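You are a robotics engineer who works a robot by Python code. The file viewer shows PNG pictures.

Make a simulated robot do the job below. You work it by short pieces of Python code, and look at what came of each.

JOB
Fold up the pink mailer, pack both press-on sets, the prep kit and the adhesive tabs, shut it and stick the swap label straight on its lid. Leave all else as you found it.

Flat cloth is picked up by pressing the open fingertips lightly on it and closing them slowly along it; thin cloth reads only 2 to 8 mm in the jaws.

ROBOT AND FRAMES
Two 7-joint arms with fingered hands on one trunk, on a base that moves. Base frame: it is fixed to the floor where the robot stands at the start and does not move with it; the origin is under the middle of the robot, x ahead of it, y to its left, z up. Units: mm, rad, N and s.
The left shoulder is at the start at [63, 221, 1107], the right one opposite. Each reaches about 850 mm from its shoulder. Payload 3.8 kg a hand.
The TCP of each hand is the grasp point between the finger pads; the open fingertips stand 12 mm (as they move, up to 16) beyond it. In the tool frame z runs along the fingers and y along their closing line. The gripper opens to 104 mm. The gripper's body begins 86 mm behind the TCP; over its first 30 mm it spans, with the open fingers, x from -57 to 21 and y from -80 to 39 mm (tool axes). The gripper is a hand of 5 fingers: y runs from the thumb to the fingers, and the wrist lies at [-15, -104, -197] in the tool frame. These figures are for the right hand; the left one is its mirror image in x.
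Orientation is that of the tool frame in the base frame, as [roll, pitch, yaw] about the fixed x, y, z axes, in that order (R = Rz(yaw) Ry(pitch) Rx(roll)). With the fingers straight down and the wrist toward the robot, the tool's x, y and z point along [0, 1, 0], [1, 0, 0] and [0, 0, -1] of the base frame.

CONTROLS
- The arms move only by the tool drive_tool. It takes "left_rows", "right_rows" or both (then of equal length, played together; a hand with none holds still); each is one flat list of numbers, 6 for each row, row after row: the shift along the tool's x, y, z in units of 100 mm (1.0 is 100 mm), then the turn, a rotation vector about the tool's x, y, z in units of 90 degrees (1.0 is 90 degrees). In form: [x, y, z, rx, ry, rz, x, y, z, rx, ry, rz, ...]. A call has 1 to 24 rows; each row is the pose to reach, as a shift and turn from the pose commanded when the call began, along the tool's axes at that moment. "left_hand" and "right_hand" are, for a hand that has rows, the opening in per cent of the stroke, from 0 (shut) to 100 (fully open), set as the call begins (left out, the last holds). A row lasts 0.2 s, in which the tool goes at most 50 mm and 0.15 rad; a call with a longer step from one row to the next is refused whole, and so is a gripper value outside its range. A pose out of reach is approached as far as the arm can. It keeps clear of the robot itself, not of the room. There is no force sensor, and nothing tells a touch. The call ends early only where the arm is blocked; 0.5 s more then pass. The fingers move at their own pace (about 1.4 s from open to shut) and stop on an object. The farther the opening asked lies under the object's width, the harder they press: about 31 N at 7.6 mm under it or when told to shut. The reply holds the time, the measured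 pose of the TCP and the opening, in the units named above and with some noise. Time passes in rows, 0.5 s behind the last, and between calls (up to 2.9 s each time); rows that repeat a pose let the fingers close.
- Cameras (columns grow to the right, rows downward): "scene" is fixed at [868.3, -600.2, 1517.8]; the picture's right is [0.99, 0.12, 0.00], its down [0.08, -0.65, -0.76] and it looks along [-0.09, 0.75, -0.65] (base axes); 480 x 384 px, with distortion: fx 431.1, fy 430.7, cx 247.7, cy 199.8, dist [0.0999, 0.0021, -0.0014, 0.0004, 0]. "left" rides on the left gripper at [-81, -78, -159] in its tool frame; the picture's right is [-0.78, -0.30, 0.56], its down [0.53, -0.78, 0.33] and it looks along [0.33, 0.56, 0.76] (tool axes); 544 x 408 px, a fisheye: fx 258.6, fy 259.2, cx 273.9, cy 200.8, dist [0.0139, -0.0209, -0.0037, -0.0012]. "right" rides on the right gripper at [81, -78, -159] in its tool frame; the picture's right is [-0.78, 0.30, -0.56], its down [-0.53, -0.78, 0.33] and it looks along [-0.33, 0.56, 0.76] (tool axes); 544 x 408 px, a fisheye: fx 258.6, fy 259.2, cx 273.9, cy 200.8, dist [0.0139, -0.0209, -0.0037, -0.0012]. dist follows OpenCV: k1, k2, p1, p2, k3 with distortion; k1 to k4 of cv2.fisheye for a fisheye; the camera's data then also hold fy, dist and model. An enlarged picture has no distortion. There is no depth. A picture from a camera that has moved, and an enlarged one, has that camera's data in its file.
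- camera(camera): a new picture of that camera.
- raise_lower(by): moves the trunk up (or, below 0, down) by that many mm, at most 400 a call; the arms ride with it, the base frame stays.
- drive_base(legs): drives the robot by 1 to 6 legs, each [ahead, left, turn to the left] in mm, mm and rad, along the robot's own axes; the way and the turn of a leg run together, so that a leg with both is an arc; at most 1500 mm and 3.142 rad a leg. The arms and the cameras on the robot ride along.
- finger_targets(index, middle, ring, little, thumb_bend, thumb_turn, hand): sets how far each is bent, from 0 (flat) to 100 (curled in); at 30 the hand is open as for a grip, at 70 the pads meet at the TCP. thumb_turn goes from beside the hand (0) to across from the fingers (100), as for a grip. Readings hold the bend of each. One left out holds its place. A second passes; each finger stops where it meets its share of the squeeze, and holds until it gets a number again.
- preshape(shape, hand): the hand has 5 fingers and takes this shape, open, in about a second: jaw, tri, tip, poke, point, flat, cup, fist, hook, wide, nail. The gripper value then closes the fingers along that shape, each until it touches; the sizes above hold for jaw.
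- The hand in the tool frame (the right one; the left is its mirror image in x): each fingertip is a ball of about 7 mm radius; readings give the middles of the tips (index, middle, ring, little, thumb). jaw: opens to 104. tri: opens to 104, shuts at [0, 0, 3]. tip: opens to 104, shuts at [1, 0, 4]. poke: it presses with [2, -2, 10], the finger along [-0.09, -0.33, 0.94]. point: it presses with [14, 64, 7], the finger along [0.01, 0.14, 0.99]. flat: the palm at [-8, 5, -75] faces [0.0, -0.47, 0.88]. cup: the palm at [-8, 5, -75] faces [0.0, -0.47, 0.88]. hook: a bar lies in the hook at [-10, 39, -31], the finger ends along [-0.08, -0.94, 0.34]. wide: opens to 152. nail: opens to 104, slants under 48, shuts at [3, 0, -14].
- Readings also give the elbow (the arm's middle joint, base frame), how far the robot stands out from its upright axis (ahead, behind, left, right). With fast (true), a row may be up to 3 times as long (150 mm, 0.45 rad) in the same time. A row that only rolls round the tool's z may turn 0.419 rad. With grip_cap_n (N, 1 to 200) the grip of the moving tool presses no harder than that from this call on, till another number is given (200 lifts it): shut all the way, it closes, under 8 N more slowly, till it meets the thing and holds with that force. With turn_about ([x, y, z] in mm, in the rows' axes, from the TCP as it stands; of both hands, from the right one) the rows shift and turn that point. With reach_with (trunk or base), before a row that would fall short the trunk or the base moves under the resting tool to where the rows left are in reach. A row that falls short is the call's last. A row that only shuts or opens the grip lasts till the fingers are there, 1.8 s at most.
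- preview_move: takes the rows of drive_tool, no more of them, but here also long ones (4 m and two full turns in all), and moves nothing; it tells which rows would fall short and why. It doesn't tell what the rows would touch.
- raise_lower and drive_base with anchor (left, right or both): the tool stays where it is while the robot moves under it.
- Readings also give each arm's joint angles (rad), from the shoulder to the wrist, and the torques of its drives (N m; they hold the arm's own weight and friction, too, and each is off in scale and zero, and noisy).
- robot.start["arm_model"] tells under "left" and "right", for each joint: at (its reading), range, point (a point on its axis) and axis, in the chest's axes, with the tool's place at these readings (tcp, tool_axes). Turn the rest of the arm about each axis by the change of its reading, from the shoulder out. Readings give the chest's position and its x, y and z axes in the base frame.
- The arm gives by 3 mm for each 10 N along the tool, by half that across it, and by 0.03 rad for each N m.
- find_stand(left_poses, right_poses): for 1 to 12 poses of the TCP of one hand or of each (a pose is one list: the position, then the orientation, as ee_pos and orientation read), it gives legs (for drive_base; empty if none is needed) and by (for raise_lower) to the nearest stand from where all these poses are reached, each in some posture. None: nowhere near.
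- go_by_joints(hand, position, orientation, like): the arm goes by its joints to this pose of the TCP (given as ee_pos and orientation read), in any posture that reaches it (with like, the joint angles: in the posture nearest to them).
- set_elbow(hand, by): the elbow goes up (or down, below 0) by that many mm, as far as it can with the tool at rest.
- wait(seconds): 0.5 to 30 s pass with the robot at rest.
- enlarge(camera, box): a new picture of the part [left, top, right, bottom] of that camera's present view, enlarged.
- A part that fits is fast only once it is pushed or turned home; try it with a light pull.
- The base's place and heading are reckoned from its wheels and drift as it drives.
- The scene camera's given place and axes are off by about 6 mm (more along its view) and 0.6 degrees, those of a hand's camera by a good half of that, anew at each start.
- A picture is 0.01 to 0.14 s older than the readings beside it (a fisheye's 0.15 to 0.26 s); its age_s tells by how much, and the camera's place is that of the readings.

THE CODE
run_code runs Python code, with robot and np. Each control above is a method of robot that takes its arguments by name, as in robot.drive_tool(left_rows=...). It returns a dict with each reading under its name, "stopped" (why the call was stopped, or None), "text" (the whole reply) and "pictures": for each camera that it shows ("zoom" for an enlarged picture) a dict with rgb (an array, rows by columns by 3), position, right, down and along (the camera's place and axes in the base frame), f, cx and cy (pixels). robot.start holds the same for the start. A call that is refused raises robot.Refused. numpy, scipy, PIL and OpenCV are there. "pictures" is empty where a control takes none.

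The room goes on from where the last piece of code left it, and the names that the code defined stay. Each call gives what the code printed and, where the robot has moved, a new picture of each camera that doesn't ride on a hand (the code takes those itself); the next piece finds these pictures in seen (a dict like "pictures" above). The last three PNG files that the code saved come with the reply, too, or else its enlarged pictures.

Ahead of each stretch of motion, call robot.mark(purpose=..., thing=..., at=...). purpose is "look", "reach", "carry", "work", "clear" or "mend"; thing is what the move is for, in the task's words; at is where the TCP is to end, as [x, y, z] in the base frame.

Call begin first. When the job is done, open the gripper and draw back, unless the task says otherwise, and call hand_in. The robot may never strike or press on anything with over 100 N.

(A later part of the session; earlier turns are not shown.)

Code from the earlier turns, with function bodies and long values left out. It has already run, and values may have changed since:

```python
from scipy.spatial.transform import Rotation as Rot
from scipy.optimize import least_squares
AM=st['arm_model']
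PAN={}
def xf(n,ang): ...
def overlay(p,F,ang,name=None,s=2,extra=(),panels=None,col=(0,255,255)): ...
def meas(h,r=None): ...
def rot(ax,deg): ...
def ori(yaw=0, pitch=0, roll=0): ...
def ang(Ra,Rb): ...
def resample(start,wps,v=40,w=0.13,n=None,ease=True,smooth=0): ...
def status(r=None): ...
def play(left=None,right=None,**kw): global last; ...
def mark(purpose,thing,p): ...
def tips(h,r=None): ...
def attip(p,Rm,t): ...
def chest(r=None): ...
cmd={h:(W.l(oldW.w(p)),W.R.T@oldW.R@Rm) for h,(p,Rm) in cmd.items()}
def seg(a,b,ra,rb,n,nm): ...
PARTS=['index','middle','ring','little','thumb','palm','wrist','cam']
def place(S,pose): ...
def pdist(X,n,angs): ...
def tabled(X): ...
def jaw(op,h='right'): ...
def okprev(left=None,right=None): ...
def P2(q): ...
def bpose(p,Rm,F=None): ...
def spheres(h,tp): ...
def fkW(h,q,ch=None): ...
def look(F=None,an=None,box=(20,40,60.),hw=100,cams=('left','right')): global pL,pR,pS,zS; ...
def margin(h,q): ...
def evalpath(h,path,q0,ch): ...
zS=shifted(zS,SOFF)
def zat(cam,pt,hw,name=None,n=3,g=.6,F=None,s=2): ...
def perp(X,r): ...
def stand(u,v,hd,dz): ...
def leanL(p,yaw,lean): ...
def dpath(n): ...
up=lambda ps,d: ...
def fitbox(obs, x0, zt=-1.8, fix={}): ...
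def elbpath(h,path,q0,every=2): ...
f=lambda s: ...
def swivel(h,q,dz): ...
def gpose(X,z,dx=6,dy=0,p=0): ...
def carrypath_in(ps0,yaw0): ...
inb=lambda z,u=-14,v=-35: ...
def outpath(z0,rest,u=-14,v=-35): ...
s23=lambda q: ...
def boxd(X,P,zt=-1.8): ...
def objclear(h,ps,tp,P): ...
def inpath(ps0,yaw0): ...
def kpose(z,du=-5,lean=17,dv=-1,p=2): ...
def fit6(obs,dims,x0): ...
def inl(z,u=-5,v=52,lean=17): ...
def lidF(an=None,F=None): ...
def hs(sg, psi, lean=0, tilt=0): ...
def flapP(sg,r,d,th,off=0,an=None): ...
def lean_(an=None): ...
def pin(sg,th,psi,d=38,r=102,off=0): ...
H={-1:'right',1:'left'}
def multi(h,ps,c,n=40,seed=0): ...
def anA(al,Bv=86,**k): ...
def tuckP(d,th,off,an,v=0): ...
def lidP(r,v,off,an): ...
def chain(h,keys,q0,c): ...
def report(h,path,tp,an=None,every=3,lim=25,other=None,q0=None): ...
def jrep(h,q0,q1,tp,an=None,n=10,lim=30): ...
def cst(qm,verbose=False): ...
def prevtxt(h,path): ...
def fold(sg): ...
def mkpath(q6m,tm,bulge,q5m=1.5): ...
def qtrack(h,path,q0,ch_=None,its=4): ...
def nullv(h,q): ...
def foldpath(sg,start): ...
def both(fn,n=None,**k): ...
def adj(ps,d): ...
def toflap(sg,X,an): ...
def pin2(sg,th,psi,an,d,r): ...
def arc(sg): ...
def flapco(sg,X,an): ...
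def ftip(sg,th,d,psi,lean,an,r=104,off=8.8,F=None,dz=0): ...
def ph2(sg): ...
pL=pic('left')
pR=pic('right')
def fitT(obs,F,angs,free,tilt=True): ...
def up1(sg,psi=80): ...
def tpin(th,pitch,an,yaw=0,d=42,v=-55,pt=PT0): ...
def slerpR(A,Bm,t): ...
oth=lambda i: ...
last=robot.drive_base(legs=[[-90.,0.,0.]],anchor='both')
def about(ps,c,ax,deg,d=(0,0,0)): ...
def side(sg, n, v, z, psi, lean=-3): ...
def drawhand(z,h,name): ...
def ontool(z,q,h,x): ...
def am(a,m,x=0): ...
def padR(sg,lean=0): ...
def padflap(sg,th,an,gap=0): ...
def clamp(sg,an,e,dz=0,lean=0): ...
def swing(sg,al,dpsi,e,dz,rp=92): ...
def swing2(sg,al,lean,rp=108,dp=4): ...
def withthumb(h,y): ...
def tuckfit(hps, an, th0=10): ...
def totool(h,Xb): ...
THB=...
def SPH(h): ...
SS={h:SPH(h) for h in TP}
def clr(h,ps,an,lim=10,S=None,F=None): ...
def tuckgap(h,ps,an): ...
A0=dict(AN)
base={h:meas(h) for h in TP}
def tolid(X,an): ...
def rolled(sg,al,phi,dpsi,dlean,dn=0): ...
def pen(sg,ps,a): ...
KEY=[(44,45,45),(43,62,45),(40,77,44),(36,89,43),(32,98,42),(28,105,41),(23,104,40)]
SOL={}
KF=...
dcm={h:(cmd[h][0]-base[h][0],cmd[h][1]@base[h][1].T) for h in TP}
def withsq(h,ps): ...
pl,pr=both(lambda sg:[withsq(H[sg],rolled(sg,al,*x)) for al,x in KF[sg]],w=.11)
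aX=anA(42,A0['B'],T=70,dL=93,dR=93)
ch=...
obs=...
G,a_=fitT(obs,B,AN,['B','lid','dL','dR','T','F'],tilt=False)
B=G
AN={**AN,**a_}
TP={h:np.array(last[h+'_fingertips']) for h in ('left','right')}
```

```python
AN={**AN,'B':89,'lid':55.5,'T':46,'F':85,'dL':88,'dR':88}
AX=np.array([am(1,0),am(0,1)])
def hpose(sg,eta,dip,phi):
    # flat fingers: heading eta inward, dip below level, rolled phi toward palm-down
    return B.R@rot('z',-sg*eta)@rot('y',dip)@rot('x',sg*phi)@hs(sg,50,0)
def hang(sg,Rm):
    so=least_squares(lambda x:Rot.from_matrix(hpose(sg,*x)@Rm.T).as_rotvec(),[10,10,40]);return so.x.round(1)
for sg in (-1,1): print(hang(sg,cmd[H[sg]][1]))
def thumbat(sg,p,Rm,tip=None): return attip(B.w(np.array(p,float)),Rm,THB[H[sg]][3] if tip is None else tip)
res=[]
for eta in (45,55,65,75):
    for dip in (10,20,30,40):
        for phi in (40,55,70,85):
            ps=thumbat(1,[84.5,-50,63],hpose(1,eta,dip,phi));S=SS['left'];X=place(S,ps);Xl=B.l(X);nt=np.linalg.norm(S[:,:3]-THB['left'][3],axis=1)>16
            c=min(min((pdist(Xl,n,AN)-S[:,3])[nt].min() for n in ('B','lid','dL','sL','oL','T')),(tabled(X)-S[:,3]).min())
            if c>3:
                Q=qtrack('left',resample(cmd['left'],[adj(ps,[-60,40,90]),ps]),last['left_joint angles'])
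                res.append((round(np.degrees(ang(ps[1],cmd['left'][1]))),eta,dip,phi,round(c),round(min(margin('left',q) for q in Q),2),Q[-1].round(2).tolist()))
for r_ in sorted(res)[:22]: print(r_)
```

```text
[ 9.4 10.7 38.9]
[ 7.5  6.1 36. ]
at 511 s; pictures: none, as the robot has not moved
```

```python
res=[]
for eta in (60,75,90,105):
    for dip in (10,25,40,55):
        for phi in (60,80,100,120):
            ps=thumbat(1,[84.5,-45,64],hpose(1,eta,dip,phi));S=SS['left'];X=place(S,ps);Xl=B.l(X);nt=np.linalg.norm(S[:,:3]-THB['left'][3],axis=1)>16
            D=np.min([(pdist(Xl,n,AN)-S[:,3]) for n in ('B','lid','dL','sL','oL','T')]+[tabled(X)-S[:,3]],axis=0);D[~nt]=99;c=D.min()
            if c>-3:
                Q=qtrack('left',resample(cmd['left'],[adj(ps,[-60,40,90]),ps]),last['left_joint angles'])
                res.append((round(np.degrees(ang(ps[1],cmd['left'][1]))),eta,dip,phi,round(c),PARTS[int(S[D.argmin(),4])],round(float(min(margin('left',q) for q in Q)),2),Q[-1].round(2).tolist()))
for r_ in sorted(res)[:24]: print(r_)
```

```text
(73, 60, 40, 60, -2, 'thumb', -1.61, [0.42, 0.09, -3.88, -1.57, 3.79, -1.28, 0.06])
(74, 75, 10, 60, 1, 'thumb', -4.6, [-5.03, -0.04, 0.85, -0.13, 6.71, -1.07, -7.6])
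(79, 75, 25, 60, 1, 'thumb', -0.63, [1.51, 0.46, -2.06, 1.31, 3.04, -0.31, -1.13])
(82, 60, 55, 60, 0, 'thumb', -2.43, [1.42, -0.25, -1.74, -0.11, 5.22, 1.31, -3.68])
(84, 75, 10, 80, 1, 'thumb', -1.9, [1.78, -0.93, -0.8, -1.87, 2.35, -1.7, -2.36])
(86, 60, 40, 80, -1, 'thumb', -1.23, [0.85, -0.18, -3.68, -0.79, 3.8, -1.14, -0.55])
(86, 75, 40, 60, 2, 'thumb', -4.47, [2.26, 0.67, -7.03, 1.23, 0.49, -0.98, -2.85])
(89, 90, 10, 60, 5, 'thumb', -21.78, [-15.71, -1.97, 2.06, 17.03, -24.64, 11.34, 14.25])
(90, 75, 25, 80, 1, 'thumb', -0.22, [1.36, -0.33, -1.73, -0.18, 2.66, -1.08, -1.06])
(93, 90, 25, 60, 5, 'thumb', -3.6, [1.26, -1.15, -1.23, -1.89, 2.46, -1.87, -2.03])
(94, 75, 55, 60, 1, 'ring', -6.8, [9.76, 0.52, 1.86, -2.39, 5.96, -0.44, 0.32])
(95, 60, 55, 80, 1, 'thumb', -3.04, [-0.32, -3.07, -2.91, -3.0, 3.13, 3.31, -4.42])
(97, 90, 10, 80, 5, 'thumb', -20.99, [23.95, 2.71, -1.53, -0.68, 5.95, -18.03, 7.57])
(98, 75, 40, 80, 2, 'thumb', -0.7, [1.5, -0.16, -2.82, 0.32, 3.56, -0.91, -1.21])
(99, 90, 40, 60, 5, 'thumb', -40.17, [8.92, -18.51, -42.74, 9.77, -13.43, 19.66, 6.13])
(101, 60, 40, 100, -1, 'thumb', -1.56, [1.88, -0.62, -3.39, 1.23, 4.43, -0.49, -1.83])
(103, 90, 25, 80, 5, 'thumb', -1.09, [0.92, 0.67, -1.61, 1.63, 2.08, -0.64, -1.0])
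(103, 105, 10, 60, 9, 'thumb', -28.45, [-14.45, -21.8, 15.33, 18.56, 14.78, -0.98, -14.51])
(104, 75, 25, 100, 1, 'thumb', -0.32, [1.31, -0.35, -1.61, -0.29, 2.54, -1.05, -1.81])
(106, 90, 55, 60, 1, 'ring', -2.44, [1.35, -0.26, -2.8, 0.05, 3.19, -1.27, -0.92])
(107, 75, 55, 80, 3, 'thumb', -8.27, [4.53, -8.67, 2.56, 3.03, 5.04, -3.26, -2.51])
(107, 105, 25, 60, 9, 'thumb', -29.07, [-2.52, 10.35, -29.25, 24.3, -8.15, 8.06, -25.75])
(108, 90, 10, 100, 4, 'thumb', -1.33, [1.2, -0.15, -0.95, 0.06, 2.25, -1.31, -1.98])
(110, 60, 55, 100, 2, 'thumb', -3.05, [1.87, 0.7, -2.19, 2.14, 5.24, 0.35, -3.23])
at 511 s; pictures: none, as the robot has not moved
```

```python
def hookS(h):
    t=jaw(0,h);S=spheres(h,t);S=S[S[:,4]!=4];s=1 if h=='right' else -1
    b=np.array([12*s,-28,-92.]);e=np.array([108*s,-42,-87.]);return np.vstack([S,np.array(seg(b,b+(e-b)*.45,14,12,4,4)+seg(b+(e-b)*.5,e,10,8,6,4))]),t
SH,tH=hookS('left')
def mutual(S1,p1,S2,p2): X=place(S1,p1);Y=place(S2,p2);return (np.linalg.norm(X[:,None]-Y,axis=2)-S1[:,3,None]-S2[:,3]).min()
res=[]
for yaw in (0,-12,-25,-40):
    for pitch in (0,12,25):
        for roll in (-20,-35,-50):
            ps=bpose(*attip([84.5,-45,65],ori(yaw,pitch,roll),tH[0]));Xl=B.l(place(SH,ps));nt=np.min([np.linalg.norm(SH[:,:3]-t,axis=1) for t in tH[:4]],axis=0)>12
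            D=np.min([(pdist(Xl,n,AN)-SH[:,3]) for n in ('B','lid','dL','sL','oL','T')]+[tabled(place(SH,ps))-SH[:,3]],axis=0);D[~nt]=99
            P=resample(cmd['left'],[(cmd['left'][0]+[0,30,90],slerpR(cmd['left'][1],ps[1],.3)),adj(ps,[0,20,60]),ps]);m,w,Q=evalpath('left',P,last['left_joint angles'],ch)
            Q2=qtrack('left',P,last['left_joint angles'])
            if D.min()>2 and w<2: res.append((round(np.degrees(ang(ps[1],cmd['left'][1]))),yaw,pitch,roll,round(D.min()),PARTS[int(SH[D.argmin(),4])],round(mutual(SH,ps,SS['right'],cmd['right'])),round(float(m),2),Q2[-1].round(2).tolist(),B.l(fkW('left',Q[-1],ch)[1][5]).round().tolist()))
for r_ in sorted(res)[:16]: print(r_)
```

```text
at 511 s; pictures: none, as the robot has not moved
```

```python
print(fkW('left',last['left_joint angles'],ch)[1].round().tolist(),fkW('right',last['right_joint angles'],ch)[1].round().tolist())
for yaw,pitch,roll in ((0,12,-35),(0,12,35),(-25,25,0),(-25,12,20),(-25,25,35),(-40,25,20),(0,25,50)):
    ps=bpose(*attip([84.5,-45,65],ori(yaw,pitch,roll),tH[0]))
    P=resample(cmd['left'],[(cmd['left'][0]+[0,30,90],slerpR(cmd['left'][1],ps[1],.3)),adj(ps,[0,20,60]),ps]);m,w,Q=evalpath('left',P,last['left_joint angles'],ch)
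    print(yaw,pitch,roll,round(np.degrees(ang(ps[1],cmd['left'][1]))),'wr',B.l(place(np.array([[15,-104,-197,0,0.]]),ps))[0].round(),'m%.2f w%.1f'%(m,w),Q[-1].round(2),clr('left',ps,AN,8,SH))
```

```text
[[-434.0, 198.0, 445.0], [-436.0, 267.0, 445.0], [-430.0, 318.0, 374.0], [-398.0, 421.0, 198.0], [-323.0, 349.0, 163.0], [-185.0, 175.0, 144.0], [-133.0, 160.0, 131.0]] [[-430.0, -106.0, 445.0], [-429.0, -175.0, 445.0], [-403.0, -251.0, 409.0], [-326.0, -413.0, 306.0], [-269.0, -341.0, 248.0], [-180.0, -153.0, 165.0], [-131.0, -134.0, 148.0]]
0 12 -35 26 wr [-66.  72. 195.] m0.00 w153.1 [ 1.48  0.16 -2.19  1.16  2.86  0.46 -0.49] lid/wri:-25 T/wri:-24 lid/pal:-10 B/lit:-1 B/ind:-0 B/mid:-0 B/rin:-0 lid/ind:2 lid/lit:5
0 12 35 90 wr [ -66. -127.  219.] m0.00 w148.3 [ 1.08 -0.4  -0.84  0.2   2.57  1.11 -2.26] lid/wri:-4 T/wri:-4 lid/thu:-2 dR/thu:-1 dR/wri:-1 B/mid:-1 B/ind:-0 lid/mid:-0 lid/ind:2 lid/rin:7 B/rin:7
-25 25 0 60 wr [-75.  52. 200.] m0.00 w137.0 [ 1.26  0.23 -1.8   1.18  2.86  0.56 -1.57] lid/wri:-21 T/wri:-21 lid/thu:-12 dR/thu:-2 B/ind:-1 lid/ind:-0 lid/pal:2 B/mid:7
-25 12 20 81 wr [-69. -17. 235.] m0.00 w127.4 [ 0.71 -0.21 -0.63  1.    2.85  0.88 -2.91] lid/thu:-10 dR/thu:-6 B/ind:-0 lid/ind:0 T/cam:5 B/mid:6 lid/wri:6 T/wri:7 lid/mid:7
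-25 25 35 92 wr [-109.  -21.  188.] m0.00 w24.3 [ 0.73 -0.04 -0.99  1.07  2.62  0.79 -2.59] T/wri:-34 lid/wri:-32 lid/pal:-14 iR/thu:-9 lid/thu:-8 eFR/thu:-8 oR/thu:-7 T/cam:-6 lid/ind:-4 B/ind:-4 dR/thu:-3 sR/thu:-2 B/mid:5 lid/mid:6 T/pal:7
-40 25 20 83 wr [-75.  54. 199.] m0.00 w64.5 [ 1.61  0.01 -2.44  1.16  2.86  0.49 -1.13] lid/wri:-21 T/wri:-21 T/cam:-16 lid/thu:-11 lid/pal:-3 B/ind:-3 lid/ind:-2
0 25 50 104 wr [-101. -135.  168.] m0.00 w145.6 [ 0.99 -0.4  -1.09  0.2   2.4   1.11 -2.22] dR/wri:-35 lid/wri:-28 T/wri:-26 dR/pal:-16 lid/pal:-14 dR/thu:-12 sR/thu:-5 oR/thu:-5 lid/thu:-4 B/ind:-1 lid/ind:-1 iR/thu:-1 B/mid:0 lid/mid:1 eBR/thu:4
at 511 s; pictures: none, as the robot has not moved
```

```python
ch_now=chest();cands=[]
for yaw in (-30,-45,-60,-75):
    for pitch in (0,12,25):
        for roll in (0,-15,-30,-45):
            ps=bpose(*attip([84.5,-42,65],ori(yaw,pitch,roll),tH[0]));Xl=B.l(place(SH,ps));nt=np.min([np.linalg.norm(SH[:,:3]-t,axis=1) for t in tH[:4]],axis=0)>20
            D=np.min([(pdist(Xl,n,AN)-SH[:,3]) for n in ('B','lid','dL','sL','oL','T')]+[tabled(place(SH,ps))-SH[:,3]],axis=0);D[~nt]=99
            hard=D[SH[:,4]>3].min()
            if hard>8 and D.min()>0: cands.append((yaw,pitch,roll,round(hard),ps))
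print(len(cands))
for fw in (0,80):
    ch=(ch_now[0]+[fw,0,0],ch_now[1]);q0=qtrack('left',[adj(cmd['left'],[fw*(1-t),0,0]) for t in np.linspace(0,1,8)],last['left_joint angles'])[-1];res=[]
    for yaw,pitch,roll,hard,ps in cands:
        P=resample(cmd['left'],[(cmd['left'][0]+[10,70,60],slerpR(cmd['left'][1],ps[1],.3)),(B.w(np.array([95,90,125.])),slerpR(cmd['left'][1],ps[1],.8)),ps]);Q=qtrack('left',P,q0)
        m=min(margin('left',q) for q in Q)
        if m>-.3: res.append((round(np.degrees(ang(ps[1],cmd['left'][1]))),yaw,pitch,roll,hard,round(float(m),2),Q[-1].round(2).tolist()))
    print(fw)
    for r_ in sorted(res)[:10]: print('  ',r_)
ch=ch_now
```

```text
27
0
   (65, -60, 25, -45, 15, -0.01, [0.94, 0.75, -1.4, 1.68, 2.55, -0.45, -0.67])
   (68, -60, 25, -30, 20, -0.21, [1.2, -0.22, -1.44, -0.18, 2.72, -1.1, -1.31])
   (82, -75, 25, -30, 28, 0.17, [1.07, 0.21, -1.17, 0.68, 2.46, -1.15, -1.0])
80
   (65, -60, 25, -45, 15, 0.27, [1.03, 0.13, -1.26, 0.5, 2.53, -0.94, -0.99])
   (68, -60, 25, -30, 20, 0.17, [1.09, 0.31, -1.47, 0.88, 2.58, -0.63, -1.06])
   (75, -60, 12, -45, 46, -0.09, [1.19, -0.09, -1.75, 0.11, 2.86, -1.2, -0.97])
   (80, -75, 25, -45, 40, -0.21, [1.18, -0.22, -1.03, -0.18, 2.28, -1.43, -1.22])
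   (82, -75, 25, -30, 28, 0.22, [1.1, -0.03, -1.08, 0.25, 2.22, -1.17, -1.25])
   (94, -75, 12, -15, 18, -0.09, [1.37, 0.08, -1.95, 0.6, 2.78, -0.86, -1.24])
at 511 s; pictures: none, as the robot has not moved
```

```python
def hookS(h,op):
    t=jaw(op,h);S=spheres(h,t);S=S[S[:,4]!=4];s=1 if h=='right' else -1
    b=np.array([12*s,-28,-92.]);e=np.array([108*s,-42,-87.]);return np.vstack([S,np.array(seg(b,b+(e-b)*.45,14,12,4,4)+seg(b+(e-b)*.5,e,10,8,6,4))]),t
SH,tH=hookS('left',104);res=[]
for yaw in (-15,-30,-45,-60):
    for pitch in (-10,0,10):
        for roll in (0,-15,-30,-45):
            ps=bpose(*attip([84.5,-58,66],ori(yaw,pitch,roll),tH[0]));Xl=B.l(place(SH,ps));nt=np.min([np.linalg.norm(SH[:,:3]-t,axis=1) for t in tH[:4]],axis=0)>22
            D=np.min([(pdist(Xl,n,AN)-SH[:,3]) for n in ('B','lid','dL','sL','oL','T')]+[tabled(place(SH,ps))-SH[:,3]],axis=0);D[~nt]=99
            hard=D[SH[:,4]>3].min()
            if hard>8 and D.min()>-1.5:
                P=resample(cmd['left'],[(cmd['left'][0]+[0,35,60],slerpR(cmd['left'][1],ps[1],.3)),adj(ps,[0,20,85]),ps]);Q=qtrack('left',P,last['left_joint angles']);m=min(margin('left',q) for q in Q)
                if m>-.25: res.append((round(np.degrees(ang(ps[1],cmd['left'][1]))),yaw,pitch,roll,round(hard),round(D.min()),round(mutual(SH,ps,SS['right'],cmd['right'])),round(float(m),2),Q[-1].round(2).tolist()))
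for r_ in sorted(res)[:16]: print('  ',r_)
```

```text
at 511 s; pictures: none, as the robot has not moved
```

```python
for yaw,pitch,roll in ((-30,0,0),(-30,0,-20),(-45,0,-20),(-45,10,-20),(-45,15,-35),(-60,10,-20),(-60,20,-20),(-60,20,-35)):
    ps=bpose(*attip([84.5,-58,66],ori(yaw,pitch,roll),tH[0]))
    P=resample(cmd['left'],[(cmd['left'][0]+[0,35,60],slerpR(cmd['left'][1],ps[1],.3)),adj(ps,[0,20,85]),ps]);Q=qtrack('left',P,last['left_joint angles'])
    print(yaw,pitch,roll,round(np.degrees(ang(ps[1],cmd['left'][1]))),'wr',B.l(place(np.array([[15,-104,-197,0,0.]]),ps))[0].round(),Q[-1].round(2),'q5max',Q[:,4].max().round(2),clr('left',ps,AN,8,SH))
```

```text
-30 0 0 73 wr [-46.  41. 266.] [ 1.22  0.21 -1.49  1.13  4.01  0.83 -2.55] q5max 4.08 T/thu:-9 lid/thu:-8 B/ind:-4 lid/ind:-3
-30 0 -20 63 wr [-12. 100. 247.] [ 1.29  0.26 -1.65  1.01  4.71  0.56 -2.86] q5max 4.71 B/ind:-2 lid/ind:-2 B/mid:8
-45 0 -20 75 wr [ 32. 119. 247.] [ 1.35  0.12 -1.77  0.65  5.38  0.71 -3.63] q5max 5.38 B/ind:-1 lid/ind:-1
-45 10 -20 68 wr [  2. 134. 217.] [ 1.66 -0.06 -2.81  0.88  4.18 -0.49 -1.5 ] q5max 4.29 B/ind:-2 lid/thu:-2 T/thu:-2 lid/ind:-2
-45 15 -35 60 wr [ 10. 163. 178.] [ 1.4   0.11 -2.32  0.67  3.62 -0.61 -1.22] q5max 3.65 lid/wri:-8 dL/wri:-7 lid/ind:-2 B/ind:-2 lid/thu:2 lid/pal:3
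-60 10 -20 81 wr [ 54. 149. 217.] [ 1.42 -0.06 -2.56  0.38  3.53 -0.86 -1.23] q5max 3.65 B/ind:-1 lid/ind:-1 lid/thu:3 T/thu:3
-60 20 -20 74 wr [ 30. 166. 183.] [ 1.28  0.04 -2.06  0.39  3.21 -0.78 -1.36] q5max 3.25 lid/thu:-9 lid/ind:-2 B/ind:-2 T/thu:0 lid/wri:6 dL/wri:7
-60 20 -35 70 wr [ 55. 180. 162.] [ 1.3   0.27 -1.91  0.77  3.12 -0.75 -1.17] q5max 3.17 B/ind:-1 lid/ind:-1 lid/wri:4 dL/wri:4 lid/thu:6
at 511 s; pictures: none, as the robot has not moved
```

```python
for yaw,pitch,roll in ((-30,0,-20),(-25,0,-25),(-38,3,-22),(-45,0,-20),(-45,8,-25)):
    ps=bpose(*attip([84.5,-58,66],ori(yaw,pitch,roll),tH[0]))
    P=resample(cmd['left'],[(cmd['left'][0]+[0,35,60],slerpR(cmd['left'][1],ps[1],.3)),adj(ps,[0,20,85]),ps])
    print(yaw,pitch,roll,len(P),clr('left',ps,AN,20,SH),'|',prevtxt('left',P).split('\nleft fingertips')[0][:330])
multi('left',bpose(*attip([84.5,-58,66],ori(-30,0,-20),tH[0])),ch,25)
```

```text
-30 0 -20 12 B/ind:-2 lid/ind:-2 B/mid:8 lid/mid:12 B/rin:17 lid/thu:18 T/thu:18 lid/rin:19 | every row is in reach
-25 0 -25 12 B/ind:-2 lid/ind:-2 B/mid:6 lid/mid:11 B/rin:14 lid/wri:16 lid/rin:16 lid/thu:18 B/lit:19 lid/lit:19 | every row is in reach
-38 3 -22 13 B/ind:-2 lid/ind:-1 B/mid:9 lid/mid:13 lid/thu:15 T/thu:15 | every row is in reach
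-45 0 -20 14 B/ind:-1 lid/ind:-1 B/mid:11 lid/mid:15 lid/thu:20 T/thu:20 | every row is in reach
-45 8 -25 13 B/ind:-2 lid/ind:-1 lid/thu:10 T/thu:10 B/mid:11 lid/mid:15 lid/wri:19 | every row is in reach
  m0.66 [ 1.21  0.26 -1.5   1.01  1.44 -0.63  0.27] [-169.  319.  332.]
  m0.40 [ 0.79  0.   -0.56  1.01  0.72 -1.02 -0.01] [-220.  256.  246.]
  m0.10 [ 1.11  0.25 -1.3   1.01 -1.86  0.72 -2.9 ] [-179.  315.  310.]
at 511 s; pictures: scene
```

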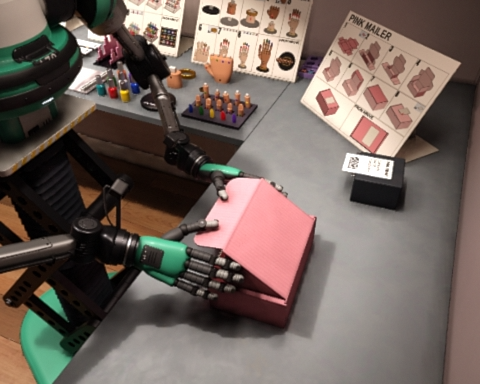

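```python
import inspect
look(box=(-10,0,100.),hw=90)
status()
for h in ('left','right'):
    print(h, B.l(tips(h)).round(0).tolist(), last[h+'_bend'])
    print(' tcp box', B.l(cmd[h][0][None]).round(1), B.l(meas(h)[0][None]).round(1))
print(AN)
```

```text
left pos [ 9.3 79.4 84.8] err [-0.2  1.3  1.3] roterr [-0.3  0.2  0.3] open 105.5 q [ 0.14  0.63 -0.87  1.93  2.33  0.62 -0.78]
right pos [ -2.  -41.9  87.6] err [-0.1  0.6  1.6] roterr [ 0.7  0.2 -0.4] open 82.8 q [ 0.64  1.05 -1.42  2.05  2.42  0.7  -0.41]
t 510.4 stopped None
left [[-15.0, 116.0, 135.0], [-5.0, 119.0, 114.0], [-13.0, 136.0, 99.0], [-40.0, 148.0, 80.0], [-99.0, 31.0, 155.0]] [0.0, 1.0, 0.0, 0.0, 78.0, 25.0]
 tcp box [[-85.3  57.9  83.5]] [[-85.4  59.2  84.8]]
right [[-24.0, -111.0, 134.0], [-15.0, -121.0, 118.0], [-25.0, -135.0, 100.0], [-52.0, -150.0, 85.0], [-95.0, -48.0, 157.0]] [0.0, 0.0, 0.0, 0.0, 79.0, 25.0]
 tcp box [[-100.6  -62.3   86. ]] [[-100.6  -61.7   87.6]]
{'F': 85, 'B': 89, 'lid': 55.5, 'eFL': 90, 'eBL': 88.90936482059743, 'oL': 90, 'sL': 90, 'iL': 90, 'eBR': 90, 'eFR': 90, 'dR': 88, 'dL': 88, 'oR': 90, 'sR': 90, 'iR': 90, 'T': 46}
at 511 s; pictures: s.png, l.png, r.png
```

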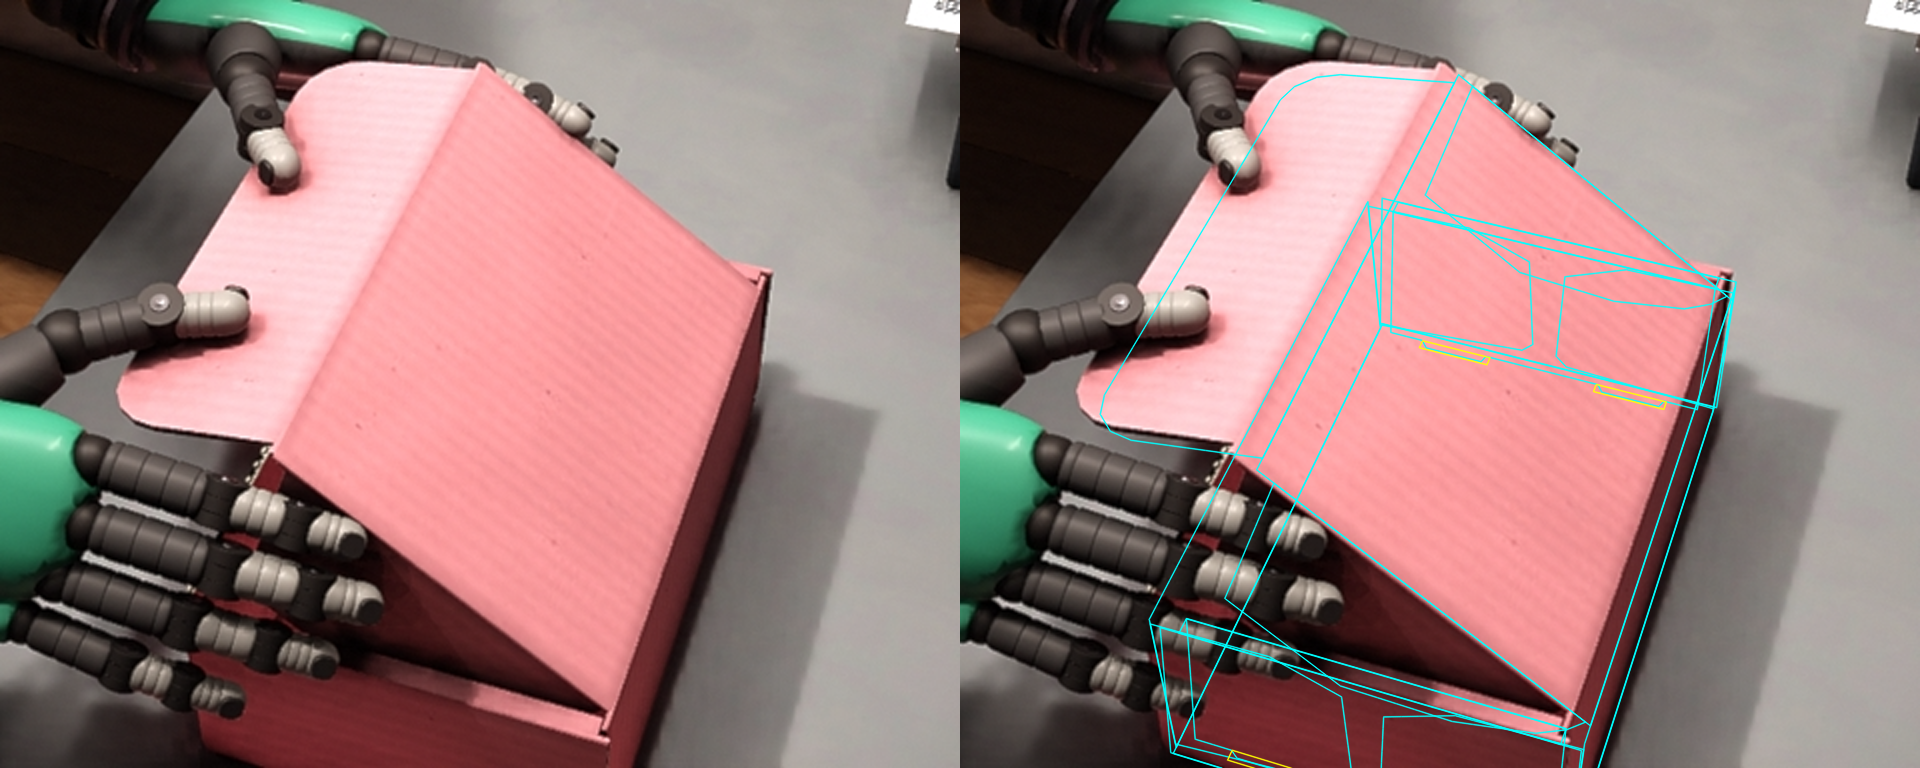

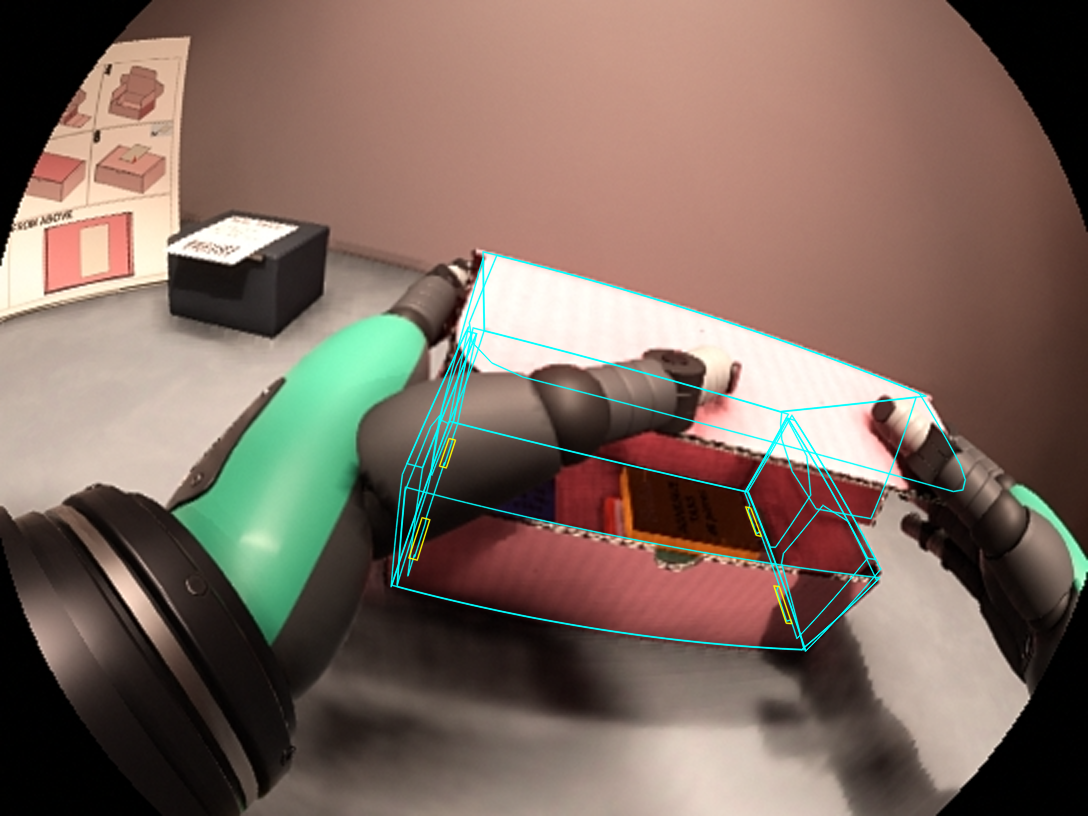

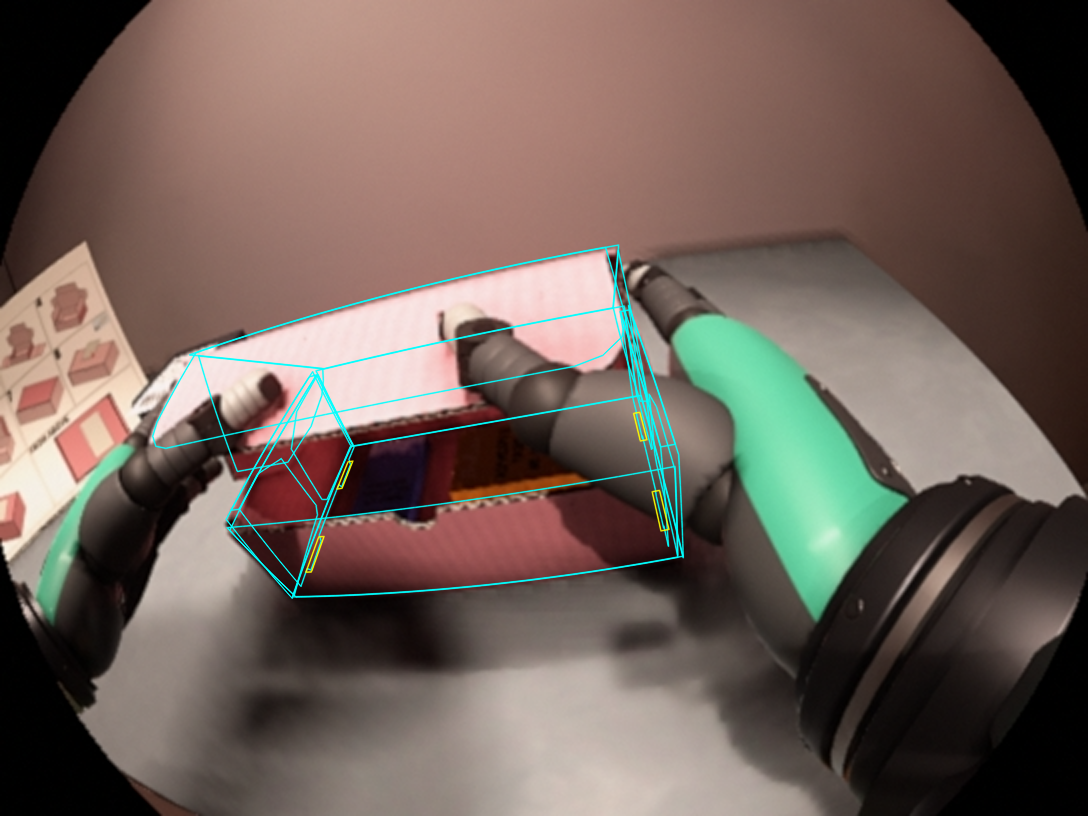

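```python
L,R_=both(lambda sg:[adj(cmd[H[sg]],B.R@np.array([0,sg*21.,0]))],n=4)
print(okprev(L,R_))
for h,p in (('left',L[-1]),('right',R_[-1])):
    print(h,clr(h,p,AN,12)); print(B.l(np.array(last[h+'_fingertips'])@p[1].T+p[0]).round(0).tolist())
SH,tH=hookS('left',104)
tgt=bpose(*attip([84.5,-58,66], ori(-30,0,-20), tH[0]))
print(tgt[0], clr('left',tgt,AN,15,SH))
ch=chest()
multi('left',tgt,ch)
print(np.array(AM['left']['range']).round(2))
print(PARTS)
```

```text
True
left T/thu:-8
[[-14.0, 135.0, 134.0], [-4.0, 138.0, 114.0], [-13.0, 155.0, 98.0], [-39.0, 167.0, 79.0], [-99.0, 50.0, 153.0]]
right T/thu:-6
[[-24.0, -132.0, 133.0], [-15.0, -141.0, 117.0], [-24.0, -156.0, 99.0], [-51.0, -171.0, 85.0], [-95.0, -68.0, 156.0]]
[134.45874066   1.25050625  66.766957  ] B/ind:-2 lid/ind:-2 B/mid:8 lid/mid:12
  m0.66 [ 1.21  0.26 -1.5   1.01  1.44 -0.63  0.27] [-169.  319.  332.]
  m0.44 [ 1.54  0.18 -2.13  1.01  2.13 -0.34  0.14] [-147.  300.  405.]
  m0.40 [ 0.79  0.   -0.56  1.01  0.72 -1.02 -0.01] [-220.  256.  246.]
  m0.10 [ 1.11  0.25 -1.3   1.01 -1.86  0.72 -2.9 ] [-179.  315.  310.]
  m0.04 [ 1.7   0.03 -2.53  1.01 -0.03  0.24  2.67] [-142.  264.  444.]
[[-1.15  2.97]
 [-0.4   2.57]
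 [-2.57  2.57]
 [ 0.03  2.51]
 [-2.86  2.86]
 [-2.01  2.01]
 [-3.    3.  ]]
['index', 'middle', 'ring', 'little', 'thumb', 'palm', 'wrist', 'cam']
at 511 s; pictures: scene
```

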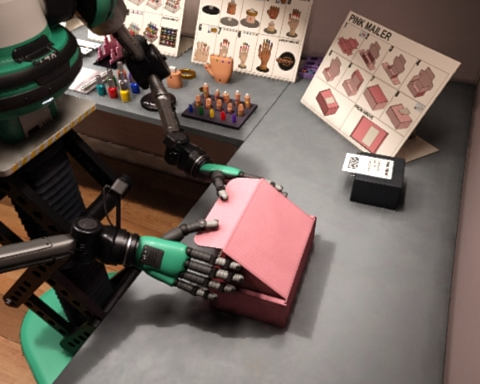

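```python
mark('work','pink mailer lid and tuck',R_[-1][0])
if okprev(L,R_): play(L,R_)
status()
look(box=(-10,0,100.),hw=90)
for h in ('left','right'):
    print(h, B.l(tips(h)).round(0).tolist(), last[h+'_bend'])
```

```text
left pos [ 8.2 98.3 86. ] err [-0.6 -0.8  2.5] roterr [-0.2 -0.  -0.1] open 131.4 q [ 0.12  0.69 -0.85  1.95  2.33  0.59 -0.75]
right pos [ -0.8 -62.8  87.1] err [0.5 0.7 1.1] roterr [ 0.  -0.1  0.2] open 71.0 q [ 0.63  1.11 -1.4   2.04  2.38  0.65 -0.37]
t 512.0 stopped None
left [[-14.0, 128.0, 137.0], [-6.0, 134.0, 113.0], [-13.0, 154.0, 100.0], [-40.0, 166.0, 82.0], [-128.0, 35.0, 155.0]] [0.0, 3.0, 0.0, 0.0, 35.0, 30.0]
right [[-24.0, -126.0, 136.0], [-14.0, -140.0, 118.0], [-24.0, -155.0, 101.0], [-50.0, -171.0, 86.0], [-91.0, -81.0, 163.0]] [0.0, 0.0, 0.0, 0.0, 89.0, 23.0]
at 512 s; pictures: scene, s.png, l.png, r.png
```

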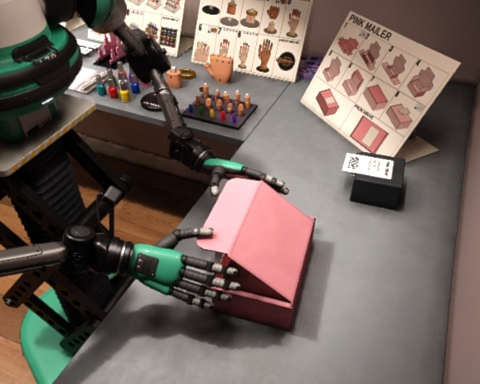

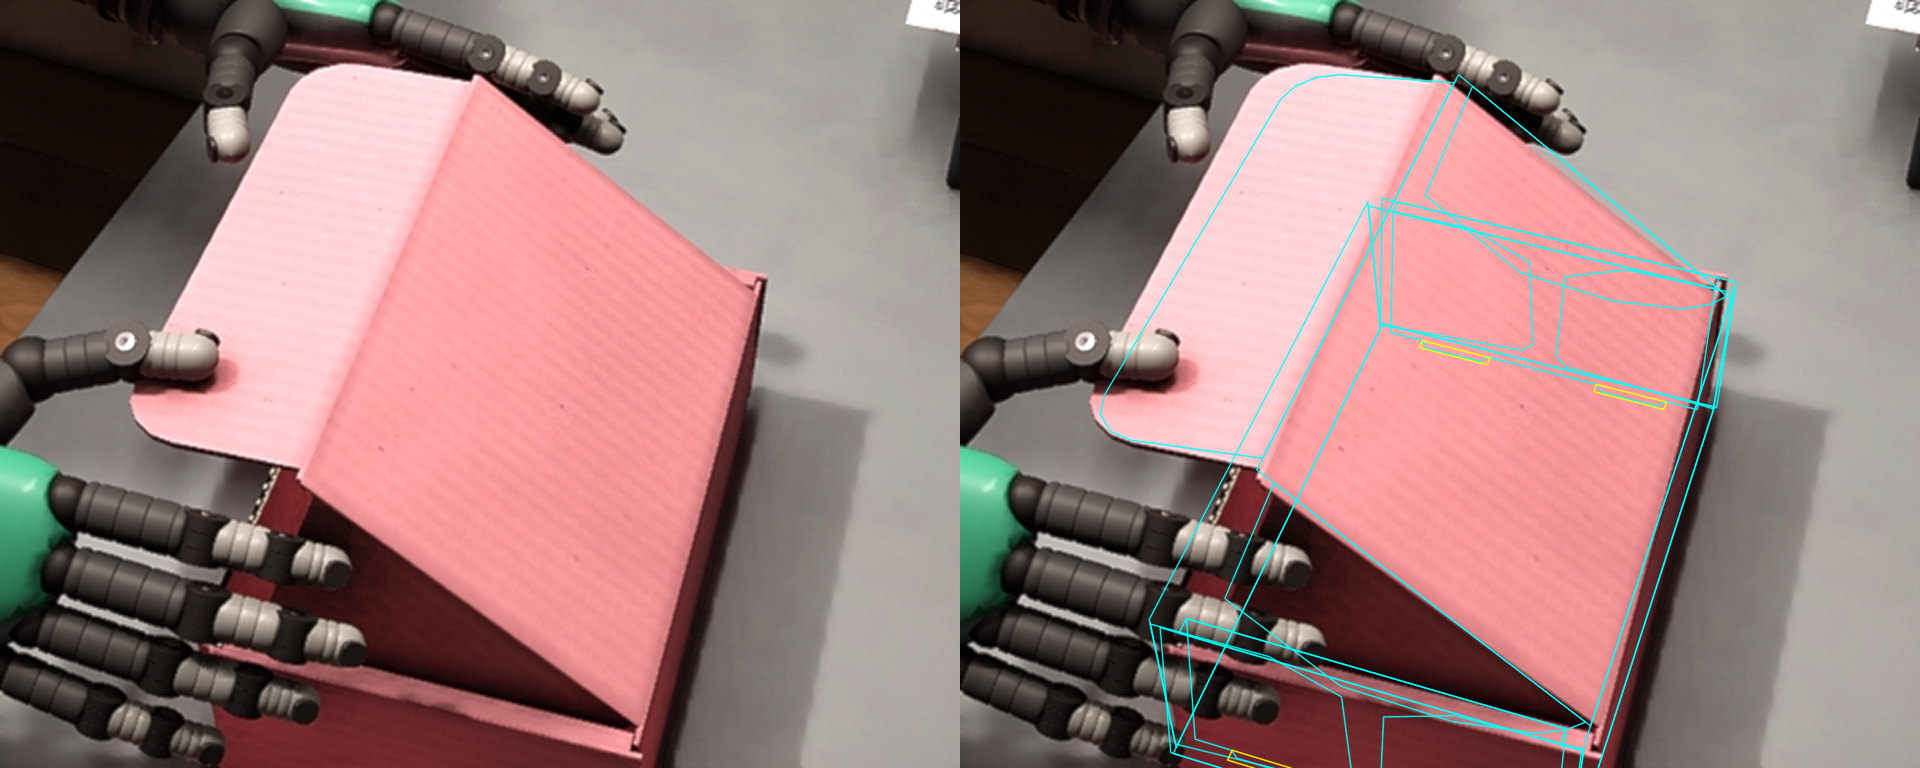

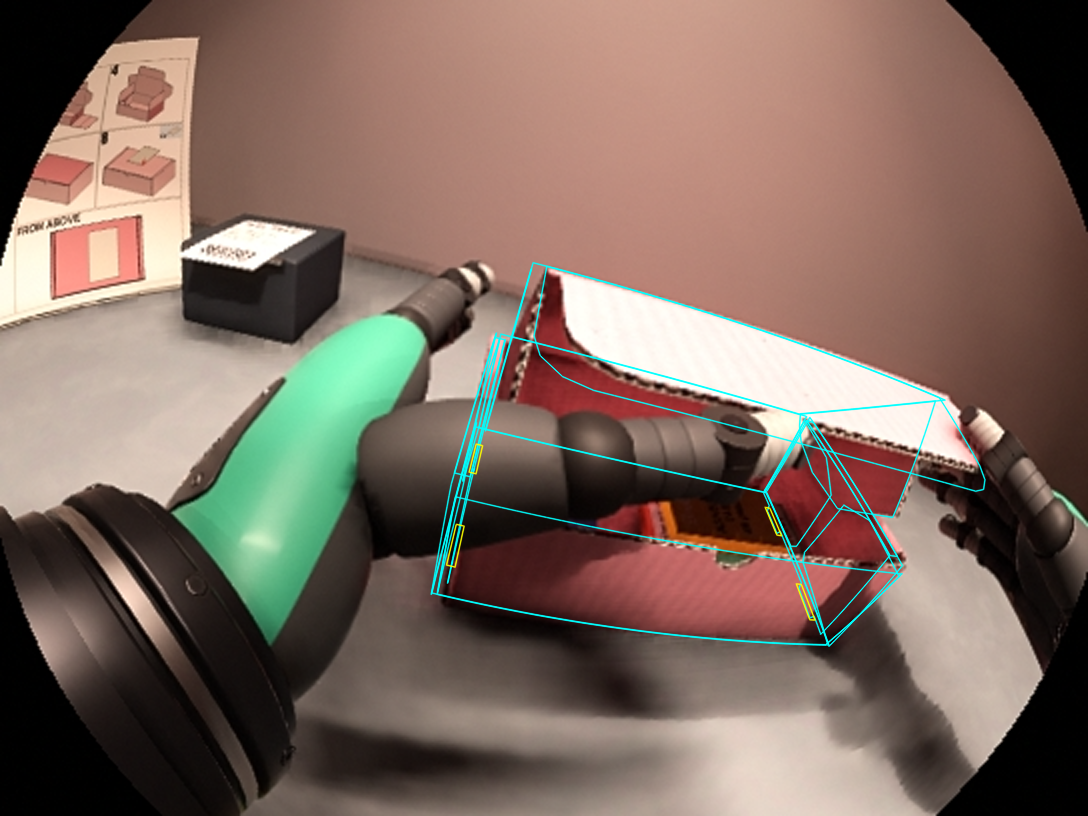

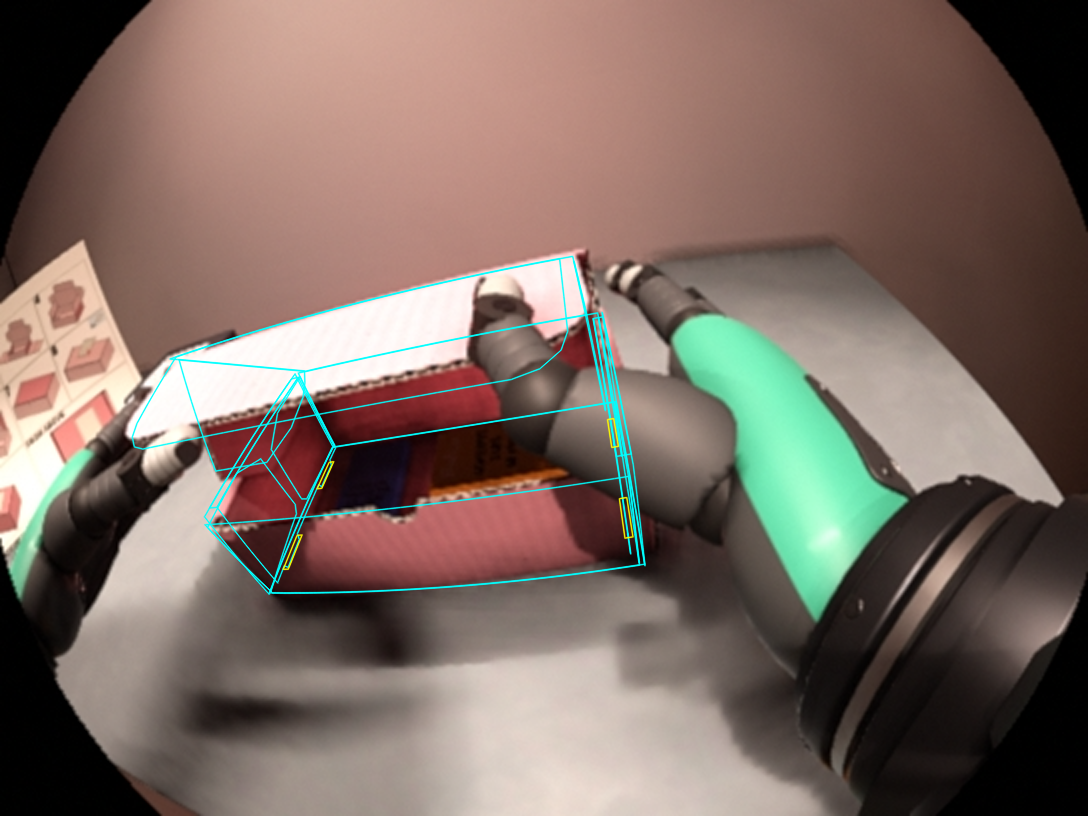

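```python
r=robot.camera(camera='scene')
print(r['text'])
for n in PAN: print(n, PAN[n]['poly'][:,:2].round(1).tolist() if n in ('lid','T','F','B','oR','oL','sR','sL','dR','dL') else '')
```

```text
taken
base 
F [[-74.5, -115.7], [-74.5, 115.7], [-147.5, 115.7], [-147.5, -115.7]]
B [[74.5, -115.5], [148.3, -115.5], [148.3, 115.5], [74.5, 115.5]]
lid [[148.3, -108.0], [292.3, -108.0], [292.3, 108.0], [148.3, 108.0]]
T [[292.3, -102.7], [340.0, -102.7], [349.0, -100.0], [356.0, -93.0], [358.6, -84.0], [358.6, 84.0], [356.0, 93.0], [349.0, 100.0], [340.0, 102.7], [292.3, 102.7]]
eFL 
eBL 
oL [[-75.5, 118.5], [75.5, 118.5], [75.5, 192.4], [-75.5, 192.4]]
sL [[-68.4, 192.4], [68.4, 192.4], [68.4, 199.0], [-68.4, 199.0]]
iL 
dL [[150.5, 108.0], [151.5, 117.0], [156.2, 128.2], [176.5, 150.0], [211.1, 171.4], [262.9, 171.1], [285.1, 108.0]]
eFR 
eBR 
oR [[-75.5, -118.5], [75.5, -118.5], [75.5, -192.4], [-75.5, -192.4]]
sR [[-68.4, -192.4], [68.4, -192.4], [68.4, -199.0], [-68.4, -199.0]]
iR 
dR [[150.5, -108.0], [151.5, -117.0], [156.2, -128.2], [176.5, -150.0], [211.1, -171.4], [262.9, -171.1], [285.1, -108.0]]
at 512 s; pictures: none, as the robot has not moved
```

```python
print(last['text'])
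print(robot.preview_move(left_rows=[0.]*6)['text'])
```

```text
clock: 512.0
left_ee_pos: [766.7, 92.9, 888.4]
left_orientation: [2.622, 0.938, 1.387]
left_opening: 131.4
left_shape: fingers
left_bend: [0.0, 3.0, 0.0, 0.0, 35.0, 30.0]
left_fingertips: [[-12.1, 97.0, -24.6], [10.4, 99.9, -12.3], [33.2, 98.2, -23.4], [55.5, 74.6, -35.9], [-81.0, -33.7, -26.1]]
left_joint angles: [0.117, 0.686, -0.846, 1.95, 2.325, 0.59, -0.75]
left_joint torques: [6.26, 2.51, 4.59, 6.38, -0.75, -0.14, -0.28]
left_elbow: [443.5, 514.4, 1009.6]
right_ee_pos: [721.8, -62.1, 889.5]
right_orientation: [2.734, -0.871, 1.32]
right_opening: 71.0
right_shape: fingers
right_bend: [0.0, 0.0, 0.0, 0.0, 89.0, 23.0]
right_fingertips: [[12.1, 95.8, -24.9], [-10.1, 106.0, -20.2], [-33.1, 97.6, -23.6], [-55.4, 75.8, -37.5], [59.9, 27.0, -39.7]]
right_joint angles: [0.632, 1.108, -1.401, 2.042, 2.382, 0.649, -0.367]
right_joint torques: [6.7, 5.28, 5.47, 2.12, -0.7, 0.52, -0.15]
right_elbow: [316.2, -335.7, 1120.9]
left joints allow a turn about the tool's z of: [0.349, -0.524]
right joints allow a turn about the tool's z of: [0.349, -5.236]
trunk travel left (down, up): [-320.0, 136.0]
robot x, y, heading: [302.3, 147.6, -0.213]
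stands out: [553.0, 365.0, 466.0, 539.0]
chest position: [286.9, 149.0, 1249.0]
chest axes: [[0.9767, -0.2087, -0.05], [0.2089, 0.9779, -0.0002], [0.0489, -0.0103, 0.9988]]
every row is in reach
left fingertips at the last pose, as now bent (base frame): [[846.0, 129.0, 937.0], [856.0, 133.0, 914.0], [852.0, 155.0, 901.0], [829.0, 172.0, 883.0], [718.0, 59.0, 955.0]]
at 512 s; pictures: scene
```

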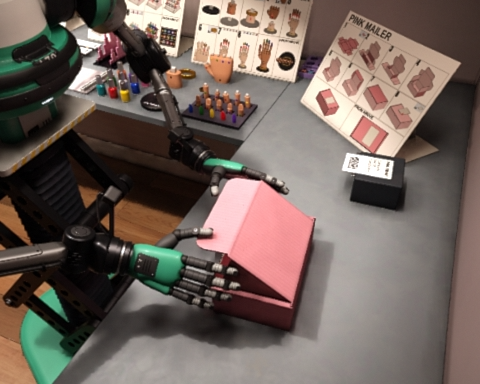

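```python
import linecache
ks=[k for k in linecache.cache if not k.startswith('/')]
print(len(ks),ks[-3:])
hit=[]
for k in ks:
    try: ls=linecache.cache[k][2]
    except Exception: continue
    for l in ls:
        if ('thumb_bend' in l or 'grip_cap_n' in l or 'thumb_turn' in l): hit.append((k,l.strip()[:260]))
for a in hit[-22:]: print(a)
zS=zat('scene',(0,0,80),75,'s.png',n=4,g=.8)
```

```text
445 ['code442', 'code443', 'code444']
('code322', 'play(left=[tgl(-53,-115.5,65),tgl(-53,-115.5,64),tgl(-53,-115.5,64)],right=[r0]*3,right_hand=24/1.04,grip_cap_n=200)')
('code331', "play(left=pl,right=resample(cmd['right'],[g0],n=2,ease=False),right_hand=0,left_hand=72/1.52,grip_cap_n=9)")
('code334', 'play(right=pr,right_hand=100,grip_cap_n=200);status()')
('code344', "grip('right',0,grip_cap_n=10);print(tips('right').round(1),fB('right',meas('right')[0]))")
('code347', "grip('right',100,grip_cap_n=200)")
('code349', "grip('right',0,grip_cap_n=10);print(tips('right').round(1),fB('right',meas('right')[0]))")
('code353', "play(right=pr,left=pl,right_hand=100,grip_cap_n=200);status();print(tips('left').round(1),fB('left',meas('left')[0]))")
('code354', 'play(left=[kpose(9.9)]*4,right=[gpose(TB,25,6,0,1),gpose(TB,16,6,0,1),g,g],left_hand=0,right_hand=92/1.04,grip_cap_n=10)')
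('code355', 'play(left=[kpose(14),kpose(22),kpose(34),kpose(50)],right=[g]*4,right_hand=0,grip_cap_n=10)')
('code361', 'play(right=[inb(37.5),inb(38.5),inb(38.5)],right_hand=94/1.04,grip_cap_n=200)')
('code375', 'play(pl,pr,left_hand=45/1.52,right_hand=45/1.04,grip_cap_n=200)')
('code387', 'last=robot.drive_tool(left_rows=[0.]*6,right_rows=[0.]*6,left_hand=0,right_hand=0,grip_cap_n=22)')
('code389', "fingers('right',thumb_bend=36,ring=38,little=34);fingers('left',thumb_bend=36,ring=38,little=34)")
('code401', "mark('reach','pink mailer tuck flap',pre[0]);play(right=pr,right_hand=76/1.04,grip_cap_n=200);status();ch=chest();look(an=aU,hw=120,box=(10,0,150))")
('code402', "grip('right',0,grip_cap_n=30);status();look(an={**AN,'T':12},hw=120,box=(10,0,150))")
('code407', "mark('reach','pink mailer dust flaps',midR[0]);play(pl,pr,left_hand=92/1.52,right_hand=92/1.04,grip_cap_n=200);status();ch=chest()")
('code409', "fingers('right',thumb_turn=0,thumb_bend=12,little=0);fingers('left',thumb_turn=0,thumb_bend=12,little=0)")
('code421', "fingers('right',thumb_bend=76,thumb_turn=35);status()")
('code422', "fingers('right',thumb_bend=80,thumb_turn=100);print(B.l(tips('right')).round().tolist())")
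('code422', "fingers('left',thumb_bend=76,thumb_turn=100);print(B.l(tips('left')).round().tolist(),B.l(tips('right')).round().tolist())")
('code424', "fingers('left',thumb_bend=74,thumb_turn=100);print(B.l(tips('left')).round().tolist(),B.l(tips('right')).round().tolist(),last['right_bend'])")
('code444', "if ('thumb_bend' in l or 'grip_cap_n' in l or 'thumb_turn' in l): hit.append((k,l.strip()[:260]))")
at 512 s; pictures: s.png
```

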